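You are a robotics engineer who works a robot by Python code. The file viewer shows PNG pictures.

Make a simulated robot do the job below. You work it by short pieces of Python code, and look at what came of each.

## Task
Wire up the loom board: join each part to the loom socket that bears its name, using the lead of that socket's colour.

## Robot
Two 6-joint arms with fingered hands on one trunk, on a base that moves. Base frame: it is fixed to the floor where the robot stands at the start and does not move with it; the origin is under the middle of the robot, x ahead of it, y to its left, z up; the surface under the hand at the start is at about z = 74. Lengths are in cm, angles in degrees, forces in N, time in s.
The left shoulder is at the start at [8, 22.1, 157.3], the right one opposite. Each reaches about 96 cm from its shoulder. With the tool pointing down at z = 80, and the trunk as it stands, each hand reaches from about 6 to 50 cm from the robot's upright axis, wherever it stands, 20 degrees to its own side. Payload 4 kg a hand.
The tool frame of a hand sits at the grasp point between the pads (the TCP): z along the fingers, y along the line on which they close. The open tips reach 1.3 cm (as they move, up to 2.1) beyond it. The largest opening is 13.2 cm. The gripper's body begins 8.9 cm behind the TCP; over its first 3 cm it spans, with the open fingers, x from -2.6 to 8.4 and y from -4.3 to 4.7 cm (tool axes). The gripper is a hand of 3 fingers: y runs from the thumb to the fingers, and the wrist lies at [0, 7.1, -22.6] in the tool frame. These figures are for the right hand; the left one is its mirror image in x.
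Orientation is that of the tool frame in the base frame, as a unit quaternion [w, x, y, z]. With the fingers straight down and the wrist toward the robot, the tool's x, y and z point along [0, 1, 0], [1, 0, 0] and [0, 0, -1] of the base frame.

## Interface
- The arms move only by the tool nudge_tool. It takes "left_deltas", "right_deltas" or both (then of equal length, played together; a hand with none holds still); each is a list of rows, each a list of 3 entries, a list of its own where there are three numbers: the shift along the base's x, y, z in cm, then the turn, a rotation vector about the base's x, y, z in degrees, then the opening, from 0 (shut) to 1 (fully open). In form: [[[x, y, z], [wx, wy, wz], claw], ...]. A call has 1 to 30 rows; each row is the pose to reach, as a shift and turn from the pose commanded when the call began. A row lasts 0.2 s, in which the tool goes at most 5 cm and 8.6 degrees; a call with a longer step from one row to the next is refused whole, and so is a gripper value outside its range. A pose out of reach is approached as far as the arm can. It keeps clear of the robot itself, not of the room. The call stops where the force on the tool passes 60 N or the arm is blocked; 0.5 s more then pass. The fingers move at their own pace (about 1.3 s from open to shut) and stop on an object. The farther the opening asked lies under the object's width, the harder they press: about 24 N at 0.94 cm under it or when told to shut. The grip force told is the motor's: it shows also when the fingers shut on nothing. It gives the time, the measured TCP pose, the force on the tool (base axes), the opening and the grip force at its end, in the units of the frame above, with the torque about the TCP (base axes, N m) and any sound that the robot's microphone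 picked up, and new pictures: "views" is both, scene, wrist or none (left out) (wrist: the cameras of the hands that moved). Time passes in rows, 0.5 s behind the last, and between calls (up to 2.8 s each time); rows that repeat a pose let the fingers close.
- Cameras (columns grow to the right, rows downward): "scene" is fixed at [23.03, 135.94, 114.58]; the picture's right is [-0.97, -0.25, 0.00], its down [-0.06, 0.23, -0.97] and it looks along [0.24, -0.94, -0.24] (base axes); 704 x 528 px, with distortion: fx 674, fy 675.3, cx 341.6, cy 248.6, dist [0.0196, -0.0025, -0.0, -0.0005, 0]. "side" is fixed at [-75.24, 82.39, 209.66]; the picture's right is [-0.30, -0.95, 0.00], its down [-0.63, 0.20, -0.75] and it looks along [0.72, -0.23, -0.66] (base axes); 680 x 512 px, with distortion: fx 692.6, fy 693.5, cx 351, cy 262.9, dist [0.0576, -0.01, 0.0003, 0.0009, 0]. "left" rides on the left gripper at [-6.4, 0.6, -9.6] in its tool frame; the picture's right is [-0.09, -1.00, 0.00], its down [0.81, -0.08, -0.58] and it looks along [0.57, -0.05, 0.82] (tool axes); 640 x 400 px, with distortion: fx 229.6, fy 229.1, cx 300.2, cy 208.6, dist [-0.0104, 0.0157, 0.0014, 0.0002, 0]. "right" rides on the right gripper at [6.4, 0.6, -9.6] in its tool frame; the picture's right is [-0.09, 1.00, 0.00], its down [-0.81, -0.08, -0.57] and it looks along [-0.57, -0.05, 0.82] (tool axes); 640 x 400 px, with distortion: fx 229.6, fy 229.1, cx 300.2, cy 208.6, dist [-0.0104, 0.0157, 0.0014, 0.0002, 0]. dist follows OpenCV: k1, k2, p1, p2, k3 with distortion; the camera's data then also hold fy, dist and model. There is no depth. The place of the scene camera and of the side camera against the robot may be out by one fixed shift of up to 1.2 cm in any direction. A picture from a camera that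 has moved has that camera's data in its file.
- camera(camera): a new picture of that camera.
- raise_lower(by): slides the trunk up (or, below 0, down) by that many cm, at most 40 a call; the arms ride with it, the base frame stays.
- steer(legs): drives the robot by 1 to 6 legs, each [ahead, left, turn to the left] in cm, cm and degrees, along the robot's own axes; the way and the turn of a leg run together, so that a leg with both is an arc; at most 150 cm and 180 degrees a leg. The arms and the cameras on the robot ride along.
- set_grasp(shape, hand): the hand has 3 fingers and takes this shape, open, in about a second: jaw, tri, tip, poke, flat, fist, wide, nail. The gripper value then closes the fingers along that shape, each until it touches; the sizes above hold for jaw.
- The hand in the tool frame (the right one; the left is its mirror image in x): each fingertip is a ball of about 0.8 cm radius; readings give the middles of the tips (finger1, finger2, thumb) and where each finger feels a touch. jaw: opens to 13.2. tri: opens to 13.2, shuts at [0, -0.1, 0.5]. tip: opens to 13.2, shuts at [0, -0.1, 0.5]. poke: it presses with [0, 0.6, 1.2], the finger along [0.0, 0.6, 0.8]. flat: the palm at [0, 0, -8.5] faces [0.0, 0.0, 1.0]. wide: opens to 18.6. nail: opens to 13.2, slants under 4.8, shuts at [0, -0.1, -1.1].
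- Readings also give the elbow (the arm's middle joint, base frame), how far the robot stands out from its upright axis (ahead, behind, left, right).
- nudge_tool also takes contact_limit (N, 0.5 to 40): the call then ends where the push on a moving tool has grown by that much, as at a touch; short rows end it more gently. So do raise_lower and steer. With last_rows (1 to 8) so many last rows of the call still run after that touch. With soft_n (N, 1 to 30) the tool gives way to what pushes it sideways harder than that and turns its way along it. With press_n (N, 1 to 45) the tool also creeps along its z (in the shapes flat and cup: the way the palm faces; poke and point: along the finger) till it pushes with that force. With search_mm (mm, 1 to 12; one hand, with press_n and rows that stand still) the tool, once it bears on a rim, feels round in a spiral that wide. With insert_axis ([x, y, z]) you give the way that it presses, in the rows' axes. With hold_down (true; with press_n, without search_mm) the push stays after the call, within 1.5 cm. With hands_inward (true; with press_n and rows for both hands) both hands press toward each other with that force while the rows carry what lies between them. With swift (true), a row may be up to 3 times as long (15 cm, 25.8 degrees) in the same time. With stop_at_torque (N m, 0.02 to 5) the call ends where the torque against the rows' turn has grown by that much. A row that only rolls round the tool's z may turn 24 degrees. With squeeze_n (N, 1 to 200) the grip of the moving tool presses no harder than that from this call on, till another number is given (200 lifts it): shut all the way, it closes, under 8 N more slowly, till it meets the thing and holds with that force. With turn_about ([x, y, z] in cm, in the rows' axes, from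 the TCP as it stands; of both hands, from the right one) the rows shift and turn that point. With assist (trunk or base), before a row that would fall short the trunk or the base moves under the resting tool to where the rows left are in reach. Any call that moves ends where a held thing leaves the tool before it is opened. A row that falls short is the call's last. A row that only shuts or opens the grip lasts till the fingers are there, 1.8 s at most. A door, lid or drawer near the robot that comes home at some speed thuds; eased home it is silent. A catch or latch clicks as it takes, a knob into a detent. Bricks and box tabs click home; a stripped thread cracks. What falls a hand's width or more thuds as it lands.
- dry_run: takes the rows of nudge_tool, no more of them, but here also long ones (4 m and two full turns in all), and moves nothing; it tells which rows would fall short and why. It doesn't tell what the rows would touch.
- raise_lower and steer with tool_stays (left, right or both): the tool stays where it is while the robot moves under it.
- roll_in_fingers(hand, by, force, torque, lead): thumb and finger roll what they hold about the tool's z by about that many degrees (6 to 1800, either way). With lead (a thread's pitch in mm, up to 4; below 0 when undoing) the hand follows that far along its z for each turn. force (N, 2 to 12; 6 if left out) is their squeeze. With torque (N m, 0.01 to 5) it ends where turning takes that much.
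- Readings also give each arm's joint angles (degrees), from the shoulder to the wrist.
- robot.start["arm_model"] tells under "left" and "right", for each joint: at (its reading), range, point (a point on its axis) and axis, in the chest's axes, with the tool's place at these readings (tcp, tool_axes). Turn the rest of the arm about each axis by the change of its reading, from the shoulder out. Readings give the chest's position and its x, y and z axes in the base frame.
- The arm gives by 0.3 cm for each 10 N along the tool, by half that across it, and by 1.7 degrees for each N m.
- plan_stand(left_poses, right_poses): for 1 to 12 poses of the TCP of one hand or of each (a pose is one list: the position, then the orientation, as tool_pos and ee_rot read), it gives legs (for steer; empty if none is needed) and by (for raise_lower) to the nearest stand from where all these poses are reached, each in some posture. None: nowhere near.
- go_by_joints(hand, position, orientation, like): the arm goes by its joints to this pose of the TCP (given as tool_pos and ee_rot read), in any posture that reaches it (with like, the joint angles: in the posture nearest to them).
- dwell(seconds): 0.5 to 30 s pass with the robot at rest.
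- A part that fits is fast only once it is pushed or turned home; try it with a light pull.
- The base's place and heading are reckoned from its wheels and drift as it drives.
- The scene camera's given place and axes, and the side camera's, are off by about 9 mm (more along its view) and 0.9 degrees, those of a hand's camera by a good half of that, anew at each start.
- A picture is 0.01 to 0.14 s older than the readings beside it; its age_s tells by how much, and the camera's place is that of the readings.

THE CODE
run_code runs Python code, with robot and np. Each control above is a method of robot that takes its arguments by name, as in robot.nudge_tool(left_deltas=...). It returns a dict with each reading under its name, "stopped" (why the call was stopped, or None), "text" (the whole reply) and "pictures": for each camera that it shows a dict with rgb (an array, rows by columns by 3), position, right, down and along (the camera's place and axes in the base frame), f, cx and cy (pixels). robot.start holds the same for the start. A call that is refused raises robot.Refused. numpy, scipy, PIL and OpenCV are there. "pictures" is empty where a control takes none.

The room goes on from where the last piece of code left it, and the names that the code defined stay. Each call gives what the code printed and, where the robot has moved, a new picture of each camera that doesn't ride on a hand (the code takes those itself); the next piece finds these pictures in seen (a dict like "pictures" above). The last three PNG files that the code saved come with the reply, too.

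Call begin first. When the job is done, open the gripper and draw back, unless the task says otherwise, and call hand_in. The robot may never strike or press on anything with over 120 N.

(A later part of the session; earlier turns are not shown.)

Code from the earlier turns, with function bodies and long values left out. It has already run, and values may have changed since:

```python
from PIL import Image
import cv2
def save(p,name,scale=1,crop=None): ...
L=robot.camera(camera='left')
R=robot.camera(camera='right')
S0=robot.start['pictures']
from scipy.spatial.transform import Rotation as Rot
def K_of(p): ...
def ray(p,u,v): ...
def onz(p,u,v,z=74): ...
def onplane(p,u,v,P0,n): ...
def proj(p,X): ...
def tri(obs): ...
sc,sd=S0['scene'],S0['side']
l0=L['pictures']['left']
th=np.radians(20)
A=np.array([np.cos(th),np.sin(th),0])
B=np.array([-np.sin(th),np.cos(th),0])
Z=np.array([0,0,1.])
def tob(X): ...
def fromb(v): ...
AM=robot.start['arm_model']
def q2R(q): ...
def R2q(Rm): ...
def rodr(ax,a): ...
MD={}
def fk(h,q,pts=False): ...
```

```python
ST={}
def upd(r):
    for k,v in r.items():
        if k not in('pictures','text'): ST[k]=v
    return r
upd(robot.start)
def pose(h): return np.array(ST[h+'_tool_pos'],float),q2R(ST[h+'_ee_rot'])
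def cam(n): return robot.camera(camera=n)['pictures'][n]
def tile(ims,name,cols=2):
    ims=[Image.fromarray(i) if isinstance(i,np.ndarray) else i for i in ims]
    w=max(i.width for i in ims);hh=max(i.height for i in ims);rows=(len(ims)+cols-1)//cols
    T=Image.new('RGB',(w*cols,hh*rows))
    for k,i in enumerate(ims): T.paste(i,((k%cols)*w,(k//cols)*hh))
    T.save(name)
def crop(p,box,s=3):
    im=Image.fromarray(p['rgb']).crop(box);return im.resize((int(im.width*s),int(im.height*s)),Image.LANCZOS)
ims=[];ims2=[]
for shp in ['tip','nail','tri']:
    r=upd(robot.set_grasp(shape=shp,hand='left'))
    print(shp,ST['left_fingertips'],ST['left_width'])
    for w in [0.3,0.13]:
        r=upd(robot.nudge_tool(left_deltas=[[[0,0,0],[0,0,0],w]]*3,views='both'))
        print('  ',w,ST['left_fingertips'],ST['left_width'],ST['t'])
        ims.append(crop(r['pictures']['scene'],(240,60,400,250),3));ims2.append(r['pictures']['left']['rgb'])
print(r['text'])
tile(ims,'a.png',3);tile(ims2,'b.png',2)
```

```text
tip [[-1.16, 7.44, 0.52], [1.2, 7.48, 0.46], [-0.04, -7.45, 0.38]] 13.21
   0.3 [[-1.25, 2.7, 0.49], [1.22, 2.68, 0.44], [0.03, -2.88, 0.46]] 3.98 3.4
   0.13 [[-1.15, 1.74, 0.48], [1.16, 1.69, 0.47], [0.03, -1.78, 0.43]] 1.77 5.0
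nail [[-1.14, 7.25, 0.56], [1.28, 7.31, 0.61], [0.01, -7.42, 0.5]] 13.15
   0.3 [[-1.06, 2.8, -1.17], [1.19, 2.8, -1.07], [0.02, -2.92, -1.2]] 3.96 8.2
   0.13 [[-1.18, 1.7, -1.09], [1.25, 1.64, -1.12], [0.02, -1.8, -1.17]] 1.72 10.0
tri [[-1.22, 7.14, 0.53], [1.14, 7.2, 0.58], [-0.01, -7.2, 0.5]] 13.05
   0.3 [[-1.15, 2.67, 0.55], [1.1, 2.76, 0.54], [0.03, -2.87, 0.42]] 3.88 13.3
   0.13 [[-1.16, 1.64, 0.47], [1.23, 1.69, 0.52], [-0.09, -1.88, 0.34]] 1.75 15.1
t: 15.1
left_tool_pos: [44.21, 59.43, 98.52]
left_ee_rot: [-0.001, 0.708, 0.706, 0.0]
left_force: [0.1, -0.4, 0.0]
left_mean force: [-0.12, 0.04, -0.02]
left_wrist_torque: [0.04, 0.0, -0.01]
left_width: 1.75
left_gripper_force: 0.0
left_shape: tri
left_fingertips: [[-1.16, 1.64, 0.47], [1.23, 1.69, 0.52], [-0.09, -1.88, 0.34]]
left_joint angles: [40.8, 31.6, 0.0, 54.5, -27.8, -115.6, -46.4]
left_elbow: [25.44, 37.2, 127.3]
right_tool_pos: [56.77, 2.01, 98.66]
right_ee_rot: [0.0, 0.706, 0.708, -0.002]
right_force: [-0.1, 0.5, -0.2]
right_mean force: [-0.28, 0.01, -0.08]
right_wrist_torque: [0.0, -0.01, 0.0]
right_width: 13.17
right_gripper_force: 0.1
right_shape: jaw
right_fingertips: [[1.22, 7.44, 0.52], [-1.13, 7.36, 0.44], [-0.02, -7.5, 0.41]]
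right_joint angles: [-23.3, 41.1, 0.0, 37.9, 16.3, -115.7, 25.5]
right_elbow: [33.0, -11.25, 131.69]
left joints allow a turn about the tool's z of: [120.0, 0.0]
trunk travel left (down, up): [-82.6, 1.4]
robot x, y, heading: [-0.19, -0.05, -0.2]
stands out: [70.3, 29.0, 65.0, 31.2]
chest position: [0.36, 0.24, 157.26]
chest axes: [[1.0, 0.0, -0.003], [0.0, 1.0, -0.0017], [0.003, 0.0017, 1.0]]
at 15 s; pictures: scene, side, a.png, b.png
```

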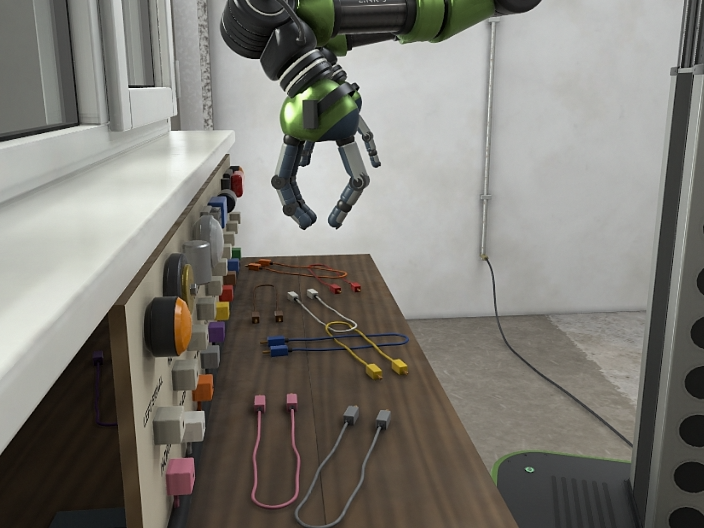

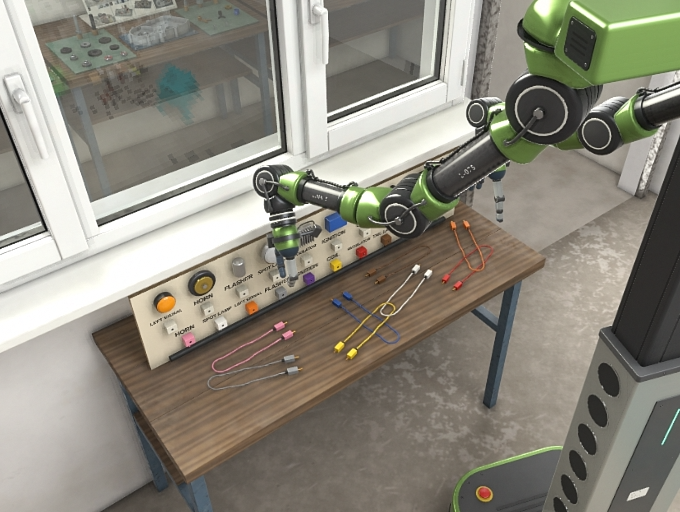

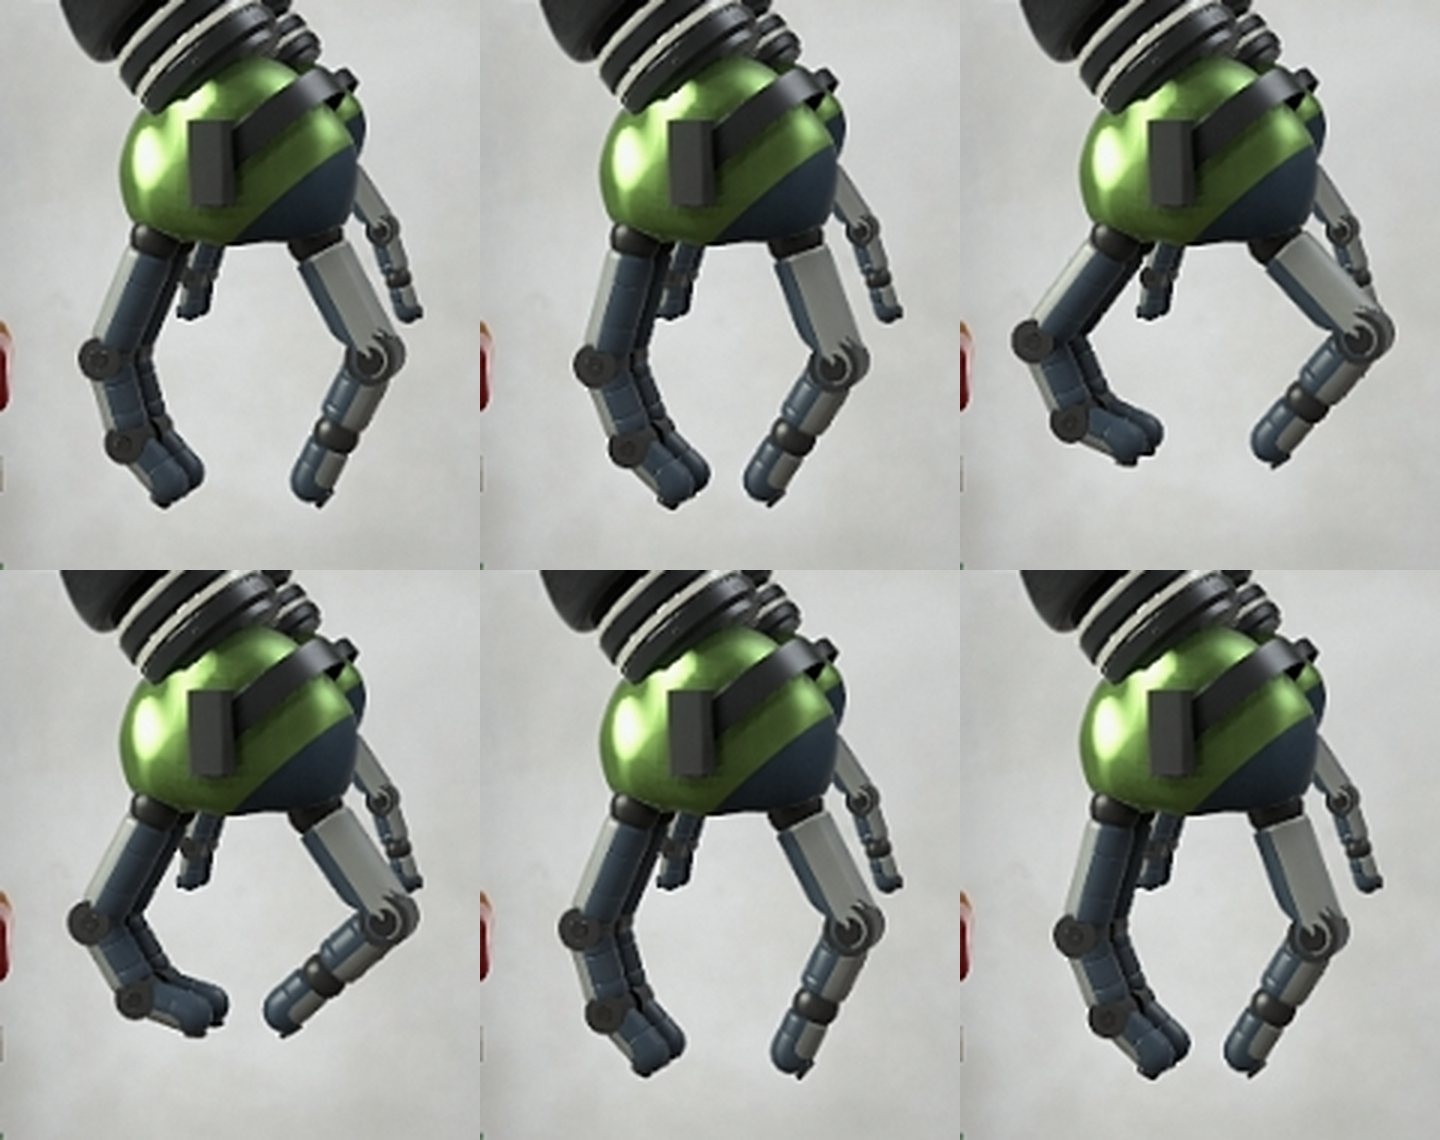

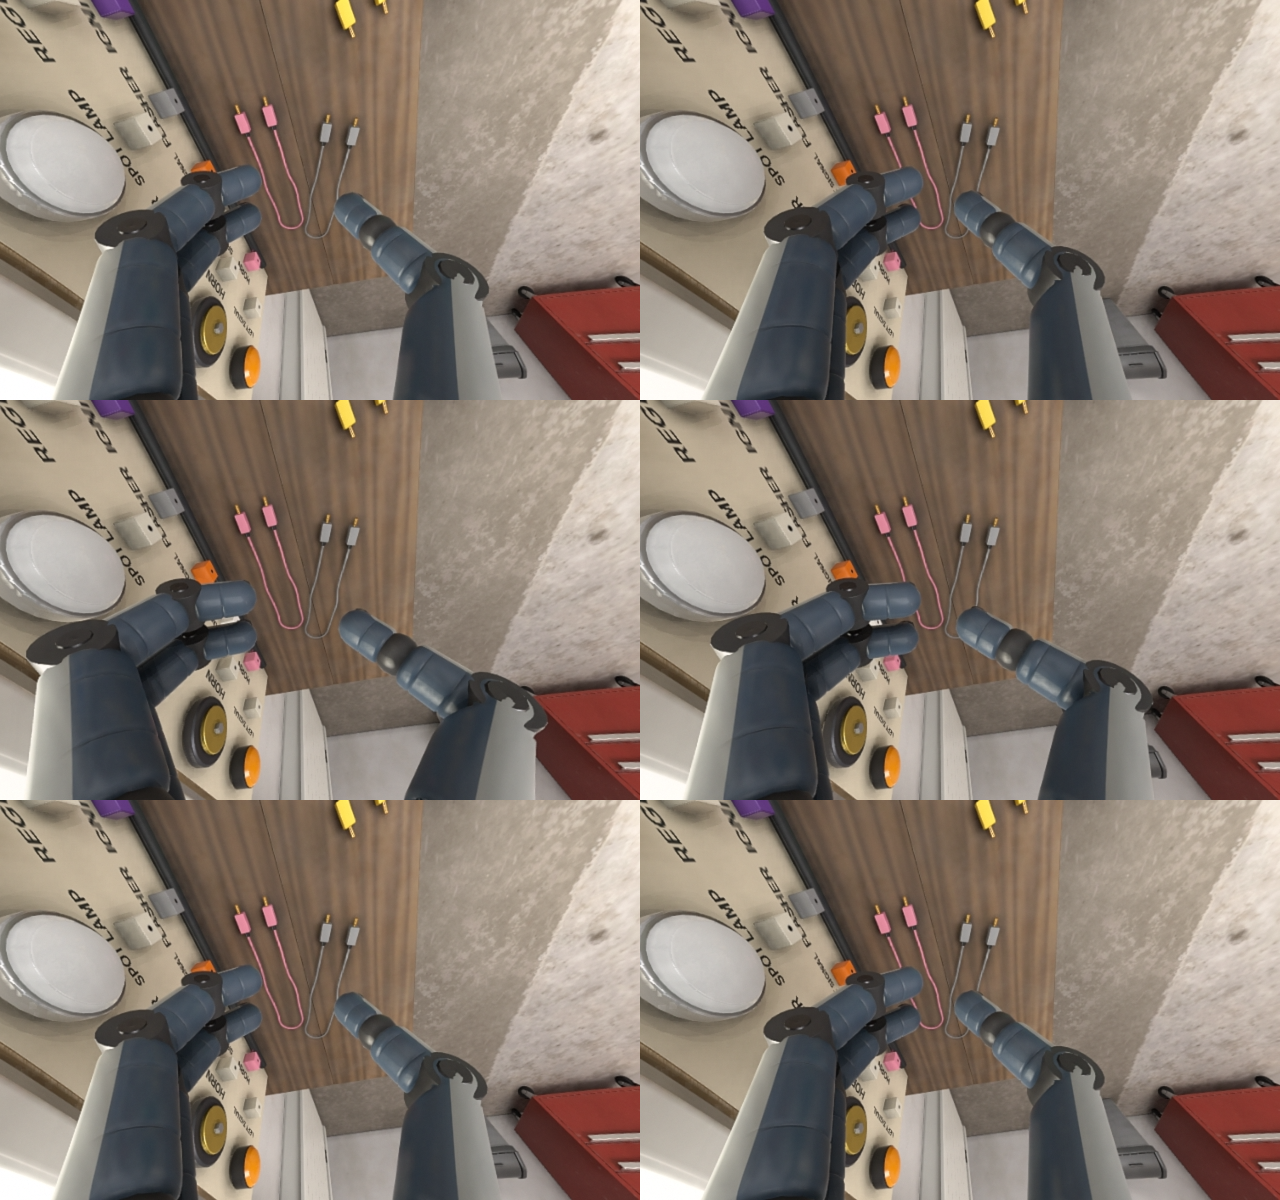

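```python
def Rz(d): return rodr([0,0,1],np.radians(d))
def Ry(d): return rodr([0,1,0],np.radians(d))
def Rx(d): return rodr([1,0,0],np.radians(d))
RB=Rz(20)  # bench axes -> base axes
R0=np.array([[0,0.766,0.643],[1,0,0],[0,0.643,-0.766]]);R0=Rot.from_matrix(R0).as_matrix()
WOFF=np.array([0,7.07,-22.57])
LU=np.hypot(3.9,37.48);LF=np.hypot(3.69,34.21)
def wrap(x): return (x+180)%360-180
def chest():
    return np.array(ST['chest position'],float),np.array(ST['chest axes'],float).T
def ik(h,p,Rm,ch=None):
    cp,cR=ch if ch is not None else chest()
    p=cR.T@(p-cp);Rm=cR.T@Rm
    s=1 if h=='left' else -1
    sh=MD[h]['pt'][1];W=p+Rm@WOFF-sh
    sols=[]
    for back in (0,1):
        yaw=np.degrees(np.arctan2(W[1],W[0]));r=np.hypot(W[0],W[1])
        if back: yaw=wrap(yaw+180);r=-r
        D=np.hypot(r,W[2]);c=(D*D-LU*LU-LF*LF)/(2*LU*LF)
        if abs(c)>1: continue
        e=np.degrees(np.arccos(c));psi=np.degrees(np.arctan2(r,-W[2]))
        pu=psi-np.degrees(np.arctan2(LF*np.sin(np.radians(e)),LU+LF*np.cos(np.radians(e))))
        q1=pu-5.94;q3=e+12.1
        M=(Rz(yaw)@Ry(-(q1+q3))).T@Rm@R0.T
        be=np.degrees(np.arccos(np.clip(M[2,2],-1,1)));al=np.degrees(np.arctan2(M[1,2],M[0,2]));ga=np.degrees(np.arctan2(M[2,1],-M[2,0]))
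        for (a_,b_,g_) in ((al,be,ga),(al+180,-be,ga+180)):
            sols.append(np.array([s*yaw,q1,0,q3,wrap(s*a_),-b_,wrap(s*g_)]))
    return sols
def margin(h,q):
    rg=MD[h]['rng'];m=np.minimum(q-rg[:,0],rg[:,1]-q);m[2]=999;m[3]=min(m[3],q[3]-14);return m.min()
def ikb(h,p,Rm,ch=None,near=None):
    s=ik(h,p,Rm,ch)
    if not s: return None,-99
    if near is None: q=max(s,key=lambda q:margin(h,q))
    else: q=min(s,key=lambda q:np.abs(q-near).sum())
    return q,margin(h,q)
for h in ['left','right']:
    print(ik(h,*pose(h))[:2],ST[h+'_joint angles'])
def joints(h): return np.array(ST[h+'_joint angles'],float)
def interp(p0,R0_,p1,R1,step=4.0,astep=7.0):
    rv=Rot.from_matrix(R1@R0_.T).as_rotvec()
    n=max(1,int(np.ceil(max(np.linalg.norm(p1-p0)/step,np.degrees(np.linalg.norm(rv))/astep))))
    return [(p0+(p1-p0)*k/n,Rot.from_rotvec(rv*k/n).as_matrix()@R0_) for k in range(1,n+1)]
def check(h,path,q=None,ch=None):
    q=joints(h) if q is None else q;mm=999;jump=0
    for p,Rm in path:
        q2,m=ikb(h,p,Rm,ch,q)
        if q2 is None: return -99,0,q
        jump=max(jump,np.abs(q2-q).max());q=q2;mm=min(mm,m)
    return round(mm,1),round(jump,1),q
GRIP={'left':0.13,'right':1.0}
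def rows_for(h,path,g):
    p0,R0_=pose(h)
    return [[[float(x) for x in p-p0],[float(x) for x in np.degrees(Rot.from_matrix(Rm@R0_.T).as_rotvec())],float(g)] for p,Rm in path]
def brief(h):
    p,Rm=pose(h)
    print(h,'t',ST['t'],'bench pos',tob(p),'F',tob(np.array(ST[h+'_force'])),'w',ST[h+'_width'],'gf',ST[h+'_gripper_force'],'q',ST[h+'_joint angles'],'stopped',ST['stopped'])
class Halt(Exception): pass
def move(h,way,g=None,step=4.0,astep=7.0,force=False,minm=1,quiet=False,**kw):
    if isinstance(way,tuple): way=[way]
    if g is not None: GRIP[h]=g
    cur=pose(h);path=[]
    for p,Rm in way:
        if p is None: p=cur[0]
        if Rm is None: Rm=cur[1]
        path+=interp(cur[0],cur[1],np.array(p,float),Rm,step,astep);cur=(np.array(p,float),Rm)
    m,j,q=check(h,path)
    if (m<minm or j>45) and not force: raise Halt(f'path bad: margin {m} jump {j} q {q}')
    while path:
        n=len(path) if len(path)<=30 else 20
        p0,R0_=pose(h)
        for k in range(n):
            if np.degrees(Rot.from_matrix(path[k][1]@R0_.T).magnitude())>170: n=k;break
        r=upd(robot.nudge_tool(**{h+'_deltas':rows_for(h,path[:n],GRIP[h])},**kw));path=path[n:]
        if r['stopped']:
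            print('STOPPED',r['stopped']);break
    if not quiet: brief(h)
    return r
# poses of the TCP for joint sets, in chest axes
for q in ([0,0,0,90,0,0,0],[10,-20,0,110,0,-60,0],[10,-10,0,100,0,-90,0],[10,0,0,90,0,-60,90]):
    p,Rm=fk('left',q);print(q,p,Rm[:,2])
```

```text
[array([  40.65,   32.86,    0.  ,   52.19,  -27.6 , -114.59,  -45.71]), array([ 40.65,  32.86,   0.  ,  52.19, 152.4 , 114.59, 134.29])] [40.8, 31.6, 0.0, 54.5, -27.8, -115.6, -46.4]
[array([ -23.38,   43.63,    0.  ,   33.14,   16.  , -113.59,   24.78]), array([ -23.38,   43.63,    0.  ,   33.14, -164.  ,  113.59, -155.22])] [-23.3, 41.1, 0.0, 37.9, 16.3, -115.7, 25.5]
[0, 0, 0, 90, 0, 0, 0] [ 67.45  21.87 -31.96] [ 0.76 -0.    0.65]
[10, -20, 0, 110, 0, -60, 0] [ 50.75  29.5  -54.48] [ 0.93  0.16 -0.34]
[10, -10, 0, 100, 0, -90, 0] [ 47.61  28.95 -63.01] [ 0.64  0.11 -0.76]
[10, 0, 0, 90, 0, -60, 90] [ 54.3   39.35 -59.95] [ 0.27  0.7  -0.66]
at 15 s; pictures: none, as the robot has not moved
```

```python
r=upd(robot.steer(legs=[[0,0,20],[0,20,0]]))
print(r['text'])
```

```text
t: 18.5
left_tool_pos: [14.14, 89.6, 98.37]
left_ee_rot: [0.001, 0.572, 0.82, -0.001]
left_force: [-0.1, 0.8, -0.2]
left_wrist_torque: [-0.01, 0.01, -0.05]
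left_width: 1.72
left_gripper_force: 0.0
left_shape: tri
left_fingertips: [[-1.16, 1.64, 0.47], [1.23, 1.69, 0.52], [-0.09, -1.88, 0.34]]
left_joint angles: [40.9, 31.7, 0.0, 54.3, -27.8, -115.5, -46.4]
left_elbow: [4.39, 62.13, 127.43]
right_tool_pos: [45.91, 39.96, 98.63]
right_ee_rot: [0.001, 0.572, 0.82, -0.002]
right_force: [-0.6, -0.3, -0.3]
right_wrist_torque: [-0.01, -0.01, 0.02]
right_width: 13.17
right_gripper_force: 0.1
right_shape: jaw
right_fingertips: [[1.22, 7.44, 0.52], [-1.13, 7.36, 0.44], [-0.02, -7.5, 0.41]]
right_joint angles: [-23.3, 41.2, 0.0, 37.8, 16.3, -115.7, 25.6]
right_elbow: [28.45, 19.41, 131.32]
trunk travel left (down, up): [-82.6, 1.4]
robot x, y, heading: [-6.55, 18.31, 20.3]
stands out: [70.3, 29.0, 65.3, 31.0]
chest position: [-6.44, 18.97, 157.26]
chest axes: [[0.9382, 0.3461, -0.0031], [-0.3461, 0.9382, -0.0033], [0.0017, 0.0042, 1.0]]
at 19 s; pictures: scene, side
```

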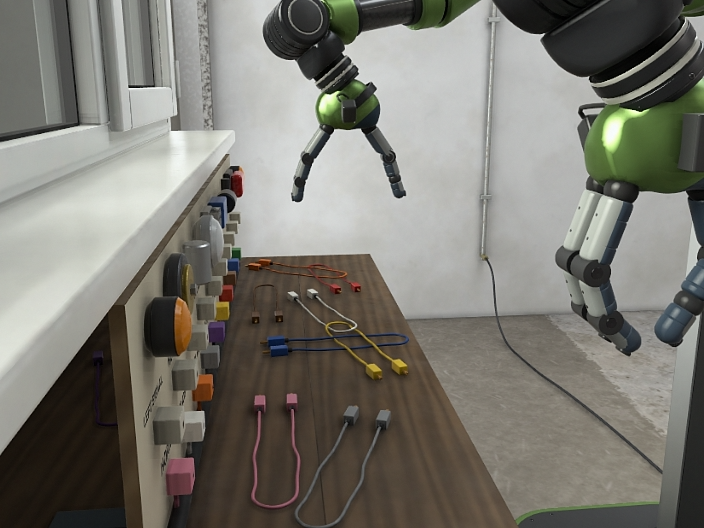

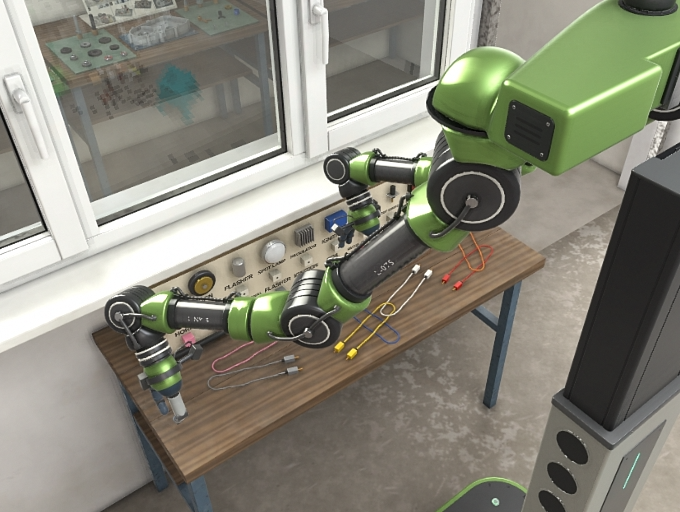

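```python
def ori(h,t,opt,yaw=0,roll=0):
    # plug axis u along +a turned by yaw; tilt t toward the pin; opt 1: camera behind, opt 2: camera on the pin side
    s,c=np.sin(np.radians(t)),np.cos(np.radians(t))
    z=np.array([s,0,-c]);cs=np.array([-c,0,-s])*(1 if opt==1 else -1)
    x=cs if h=='right' else -cs
    M=np.stack([x,np.cross(z,x),z],1)
    return RB@Rz(yaw)@Rx(roll)@M
def P(a,b,z): return fromb([a,b,z])
def chat(a,b,z,yaw=0): return (P(a,b,z),RB@Rz(yaw))
print(tob(chest()[0]))
for h in ['left']:
  for opt in (1,2):
    for t in (15,30,45):
      for zc in (150,135,120):
        print(h,opt,t,zc,[int(ikb(h,P(74,b,80),ori(h,t,opt),chat(0.4,20,zc))[1]) for b in range(-10,81,10)],ikb(h,P(74,40,80),ori(h,t,opt),chat(0.4,20,zc))[0])
```

```text
[  0.44  20.03 157.26]
left 1 15 150 [-99, -99, -99, -99, -99, -99, -99, -99, -99, -99] None
left 1 15 135 [-99, -99, -99, -99, 14, 29, 32, 27, 4, -99] [ -8.4   40.36   0.    43.67 -42.52 -79.71 -69.81]
left 1 15 120 [-99, -99, -99, 13, 13, 16, 21, 28, 36, 24] [ -8.4   40.57   0.    68.47 -42.23 -98.32 -86.59]
left 1 30 150 [-99, -99, -99, -99, -99, -99, -99, -99, -99, -99] None
left 1 30 135 [-99, -99, -99, 13, 37, 41, 48, 44, 33, -99] [ -9.22  28.64   0.    60.   -46.67 -73.1  -61.74]
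left 1 30 120 [-99, -99, 19, 17, 20, 24, 30, 37, 45, 44] [ -9.22  30.71   0.    81.85 -44.1  -90.02 -78.88]
left 1 45 150 [-99, -99, -99, -99, -99, -99, -99, -99, -99, -99] None
left 1 45 135 [-99, -99, -99, 26, 44, 51, 54, 51, 41, 20] [-10.06  20.74   0.    66.33 -54.48 -63.38 -47.5 ]
left 1 45 120 [-99, -99, 23, 25, 29, 36, 43, 50, 57, 53] [-10.06  22.11   0.    89.46 -47.86 -78.91 -67.63]
left 2 15 150 [-99, -99, -99, -99, -99, -99, -99, -99, -99, -99] None
left 2 15 135 [-99, -99, -99, 23, 31, 31, 22, -99, -99, -99] [  4.98  39.18   0.    45.78  42.23 -78.11  73.01]
left 2 15 120 [-99, 6, 38, 31, 24, 18, 14, 12, -99, -99] [  4.98  39.82   0.    69.82  41.46 -96.62  89.42]
left 2 30 150 [-99, -99, -99, -99, -99, -99, -99, -99, -99, -99] None
left 2 30 135 [-99, -99, 26, 41, 47, 44, 38, 25, -99, -99] [  5.47  27.71   0.    61.52  45.76 -70.8   64.9 ]
left 2 30 120 [-99, 36, 48, 40, 33, 26, 21, 18, 18, -99] [  5.47  29.99   0.    83.05  42.61 -88.01  81.73]
left 2 45 150 [-99, -99, -99, -99, -99, -99, -99, -99, -99, -99] None
left 2 45 135 [-99, -99, 35, 48, 53, 53, 46, 34, -99, -99] [  5.98  19.8    0.    67.72  53.19 -60.35  50.65]
left 2 45 120 [14, 47, 60, 52, 45, 38, 32, 26, 23, 10] [  5.98  21.35   0.    90.62  45.71 -76.42  70.58]
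at 19 s; pictures: none, as the robot has not moved
```

```python
for h,b in (('left',50),('right',-10)):
    tgt=(P(52,b,116),ori(h,35,1))
    print(h,check(h,interp(*pose(h),*tgt)))
move('left',(P(52,50,116),ori('left',35,1)),g=0.5,minm=-3)
move('right',(P(52,-10,116),ori('right',35,1)),g=0.5,minm=-3)
r=upd(robot.raise_lower(by=-22));brief('left');brief('right')
l1=cam('left');r1=cam('right')
save(l1,'l.png',2);save(r1,'r.png',2)
```

```text
left (np.float64(-0.8), np.float64(9.7), array([  1.81,  -5.45,   0.  , 127.52, -39.05, -86.44, -89.43]))
right (np.float64(-17.4), np.float64(10.3), array([  1.29,  -5.82,   0.  , 127.74, -39.31, -87.  , -88.51]))
left t 19.4 bench pos [44.33 78.56 98.81] F [ 1.27  0.28 -0.3 ] w 6.49 gf 0.1 q [40.1, 30.0, 0.0, 57.8, -28.5, -115.4, -48.1] stopped None
Traceback (most recent call last):
  File "code10", line 6, in <module>
    move('right',(P(52,-10,116),ori('right',35,1)),g=0.5,minm=-3)
    ~~~~^^^^^^^^^^^^^^^^^^^^^^^^^^^^^^^^^^^^^^^^^^^^^^^^^^^^^^^^^
  File "code7", line 70, in move
    if (m<minm or j>45) and not force: raise Halt(f'path bad: margin {m} jump {j} q {q}')
                                       ^^^^^^^^^^^^^^^^^^^^^^^^^^^^^^^^^^^^^^^^^^^^^^^^^^
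Halt: path bad: margin -17.4 jump 10.3 q [  1.03  -5.8    0.   127.82 -39.52 -87.19 -88.44]
at 19 s; pictures: scene, side
```

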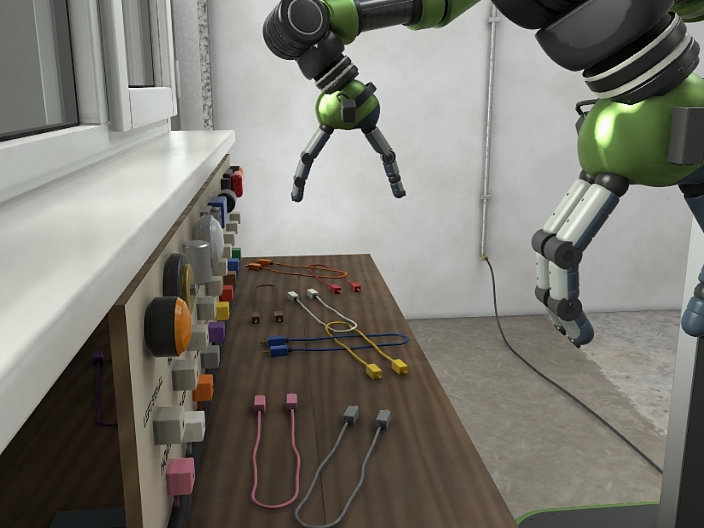

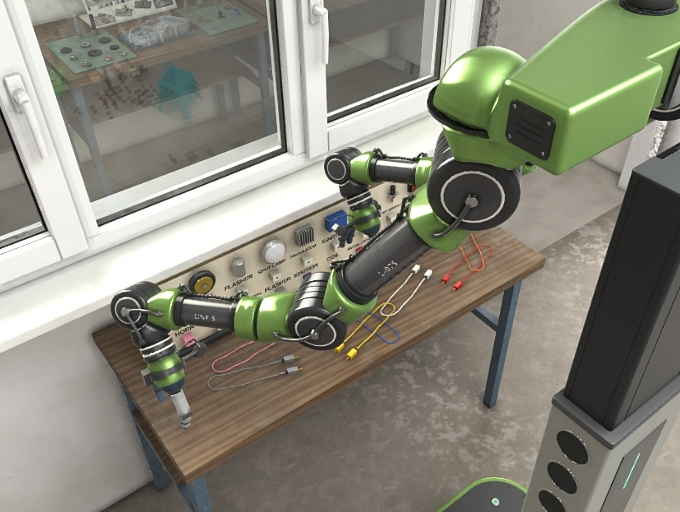

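```python
def fkw(h,q,ch=None):
    cp,cR=ch if ch is not None else chest()
    p,Rm,Pp=fk(h,q,True);return cp+cR@p,cR@Rm,cp+Pp@cR.T
def hand_pts(h,p,Rm,w=7):
    s=1 if h=='right' else -1
    L_=[[0,w/2+1.5,1.3],[0,-w/2-1.5,1.3],[2.4,w/2+1.5,1],[-2.4,w/2+1.5,1],[2.6,w/2+3.5,-4],[-2.6,w/2+3.5,-4],[0,-w/2-4,-4],[s*8.4,2,-8.9],[s*8.4,-2,-8.9],[s*8.4,0,-12],[-s*2.8,4.7,-9],[-s*2.8,-4.3,-9],[-s*3.5,0,-14]]
    return p+np.array(L_)@Rm.T
def jpath(h,q1,n=None,q0=None):
    q0=joints(h) if q0 is None else q0
    n=n or max(2,int(np.abs(q1-q0).max()/3))
    return [fkw(h,q0+(q1-q0)*k/n) for k in range(1,n+1)]
def envelope(h,path):
    X=np.vstack([tob(hand_pts(h,p,Rm)) for p,Rm,*_ in path]);W=np.array([tob(p+Rm@WOFF) for p,Rm,*_ in path])
    return dict(hand_amax=X[:,0].max().round(1),hand_zmin=X[:,2].min().round(1),b=(X[:,1].min().round(1),X[:,1].max().round(1)),wr_amax=W[:,0].max().round(1),wr_zmin=W[:,2].min().round(1))
def goj(h,p,Rm,q=None,amax=70,zmin=78,quiet=False):
    if q is None: q,m=ikb(h,p,Rm)
    if q is None or margin(h,q)<1: raise Halt(f'no ik {q}')
    e=envelope(h,jpath(h,q))
    if e['hand_amax']>amax or e['hand_zmin']<zmin or e['wr_amax']>amax: raise Halt(f'envelope {e}')
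    r=upd(robot.go_by_joints(hand=h,position=[float(x) for x in p],orientation=R2q(Rm),like=[float(x) for x in q]))
    if not quiet or r['stopped']: brief(h)
    return r
for h,b in (('left',50),('right',-10)):
    tgt=(P(52,b,116),ori(h,35,1))
    q,m=ikb(h,*tgt,near=joints(h));print(q,envelope(h,jpath(h,q)))
    r=goj(h,*tgt,q=q)
print(r['text'][:300])
r=upd(robot.raise_lower(by=-22));brief('left');brief('right')
l1=cam('left');r1=cam('right')
save(l1,'l.png',2);save(r1,'r.png',2)
```

```text
[  2.08  -5.49   0.   127.53 -38.84 -86.32 -89.54] {'hand_amax': np.float64(58.8), 'hand_zmin': np.float64(97.5), 'b': (np.float64(43.1), np.float64(80.7)), 'wr_amax': np.float64(52.1), 'wr_zmin': np.float64(121.9)}
left t 22.9 bench pos [ 52.    50.03 116.09] F [ 0.68 -0.46 -0.4 ] w 6.57 gf 0.1 q [2.1, -5.9, 0.0, 128.1, -38.6, -86.6, -90.0] stopped None
[  0.68  -6.07   0.   127.69 -39.78 -87.07 -88.01] {'hand_amax': np.float64(69.3), 'hand_zmin': np.float64(96.0), 'b': (np.float64(-17.4), np.float64(29.4)), 'wr_amax': np.float64(63.5), 'wr_zmin': np.float64(121.6)}
right t 26.9 bench pos [ 52.05  -9.96 116.07] F [ 0.67 -0.78 -0.5 ] w 13.17 gf 0.1 q [0.9, -6.3, 0.0, 128.1, -39.8, -87.1, -88.4] stopped None
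t: 26.9
left_tool_pos: [31.76, 64.72, 116.03]
left_ee_rot: [-0.051, 0.94, 0.164, 0.294]
left_force: [-0.4, 0.2, -0.1]
left_wrist_torque: [0.02, 0.0, 0.02]
left_width: 6.57
left_gripper_force: 0.0
left_shape: tri
left_fingertips: [[-1.16, 4.1, 0.52], [1.22, 4.11, 0.48], [0.0, -4.27, 0.41]]
left_joint
left t 30.1 bench pos [51.94 49.97 94.16] F [-0.48 -0.15  0.4 ] w 6.57 gf 0.0 q [2.0, -5.9, 0.0, 127.9, -38.7, -86.5, -89.8] stopped None
right t 30.1 bench pos [52.01 -9.98 94.02] F [-0.23 -0.34 -0.2 ] w 13.17 gf 0.1 q [0.9, -6.3, 0.0, 128.1, -39.8, -87.0, -88.4] stopped None
at 30 s; pictures: scene, side, l.png, r.png
```

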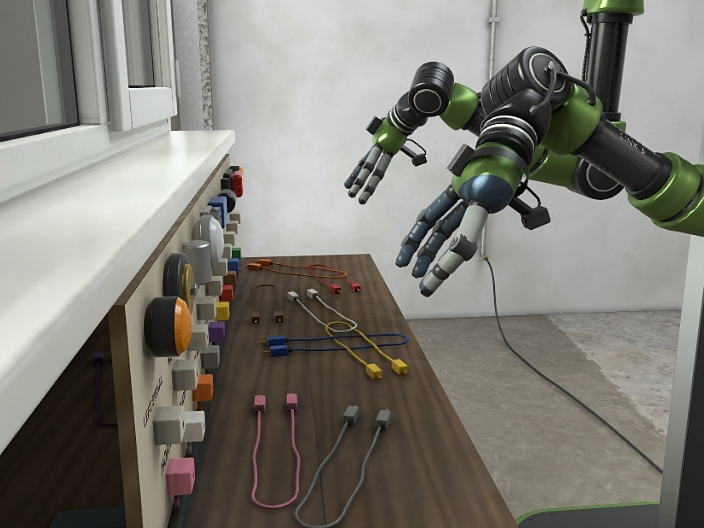

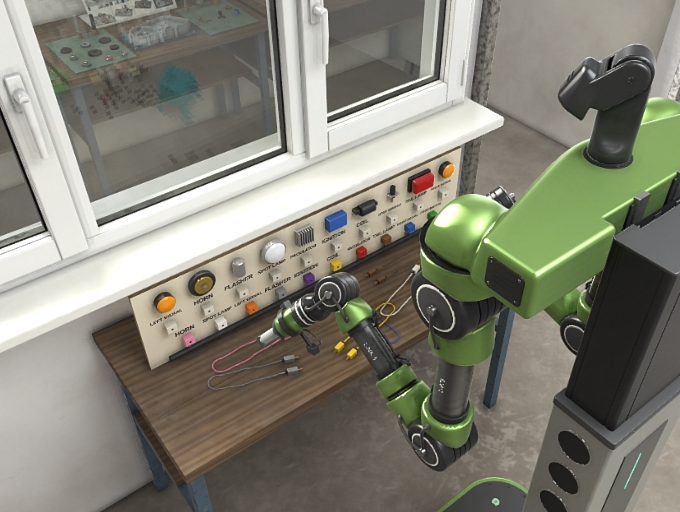

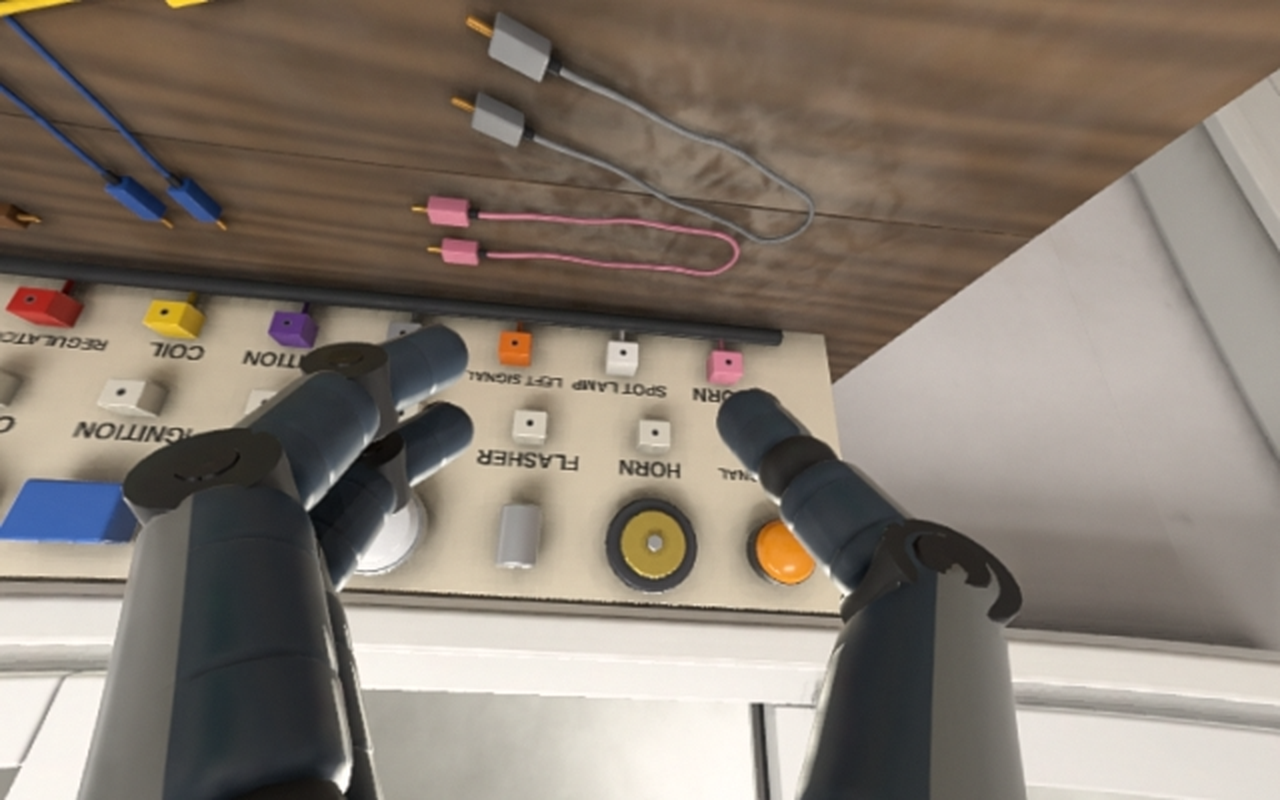

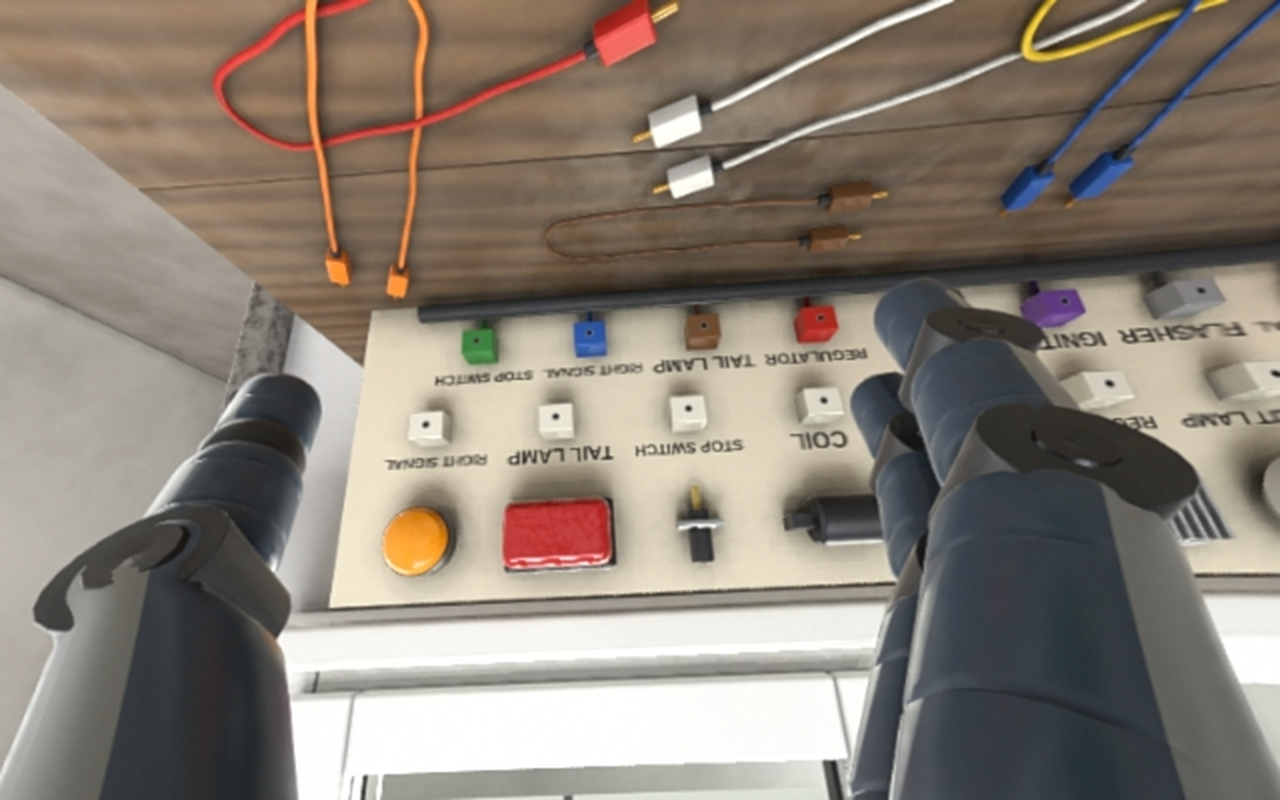

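```python
VIEWS=[]
def snap(h,keep=True):
    r=robot.camera(camera=h);p=dict(r['pictures'][h]);p['hand']=h;p['tp'],p['tR']=pose(h)
    if keep: VIEWS.append(p)
    return p
upd(robot.set_grasp(shape='jaw',hand='left'));GRIP['left']=1;GRIP['right']=1
upd(robot.dwell(seconds=0.5))
snap('left');snap('right')
plan={'left':[(58,58,90,35,0,0),(62,50,88,40,15,0),(62,40,88,40,-20,0),(60,30,90,35,-15,15),(56,28,92,40,-25,-15),(64,45,86,30,0,0),(64,60,86,30,0,0),(55,55,94,40,0,20),(52,50,94,35,0,0)],
      'right':[(58,-18,90,35,0,0),(62,-10,88,40,-15,0),(62,0,88,40,20,0),(60,10,90,35,15,-15),(56,12,92,40,25,15),(64,-5,86,30,0,0),(64,-20,86,30,0,0),(55,-15,94,40,0,-20),(52,-10,94,35,0,0)]}
for h in plan:
    for a,b,z,t,yw,rl in plan[h]:
        tgt=(P(a,b,z),ori(h,t,1,yw,rl))
        e=envelope(h,interp(*pose(h),*tgt))
        if e['hand_amax']>71.5 or e['hand_zmin']<79: print('skip',e);continue
        try: move(h,tgt,quiet=True)
        except Halt as ex: print(ex);continue
        upd(robot.dwell(seconds=0.5))
        print(h,tob(pose(h)[0]),ST['stopped'])
        snap(h)
tile([v['rgb'][::-1,::-1] for v in VIEWS if v['hand']=='left'],'l.png',3)
tile([v['rgb'][::-1,::-1] for v in VIEWS if v['hand']=='right'],'r.png',3)
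```

```text
left [57.94 58.   89.88] None
left [62.06 49.9  88.04] None
left [62.15 40.1  87.85] None
left [59.85 29.89 90.03] None
left [55.97 28.15 92.13] None
left [64.27 45.07 86.13] None
left [63.83 59.96 85.88] None
left [55.06 54.95 93.97] None
left [52.07 50.12 93.98] None
right [ 58.06 -18.01  90.  ] None
right [ 61.95 -10.04  88.02] None
right [61.98  0.07 88.07] None
right [60.04 10.08 89.86] None
right [55.96 11.9  92.07] None
right [64.03 -5.06 86.11] None
right [ 64.05 -20.01  85.88] None
right [ 54.91 -14.82  94.1 ] None
right [ 51.95 -10.1   93.96] None
at 66 s; pictures: scene, side, l.png, r.png
```

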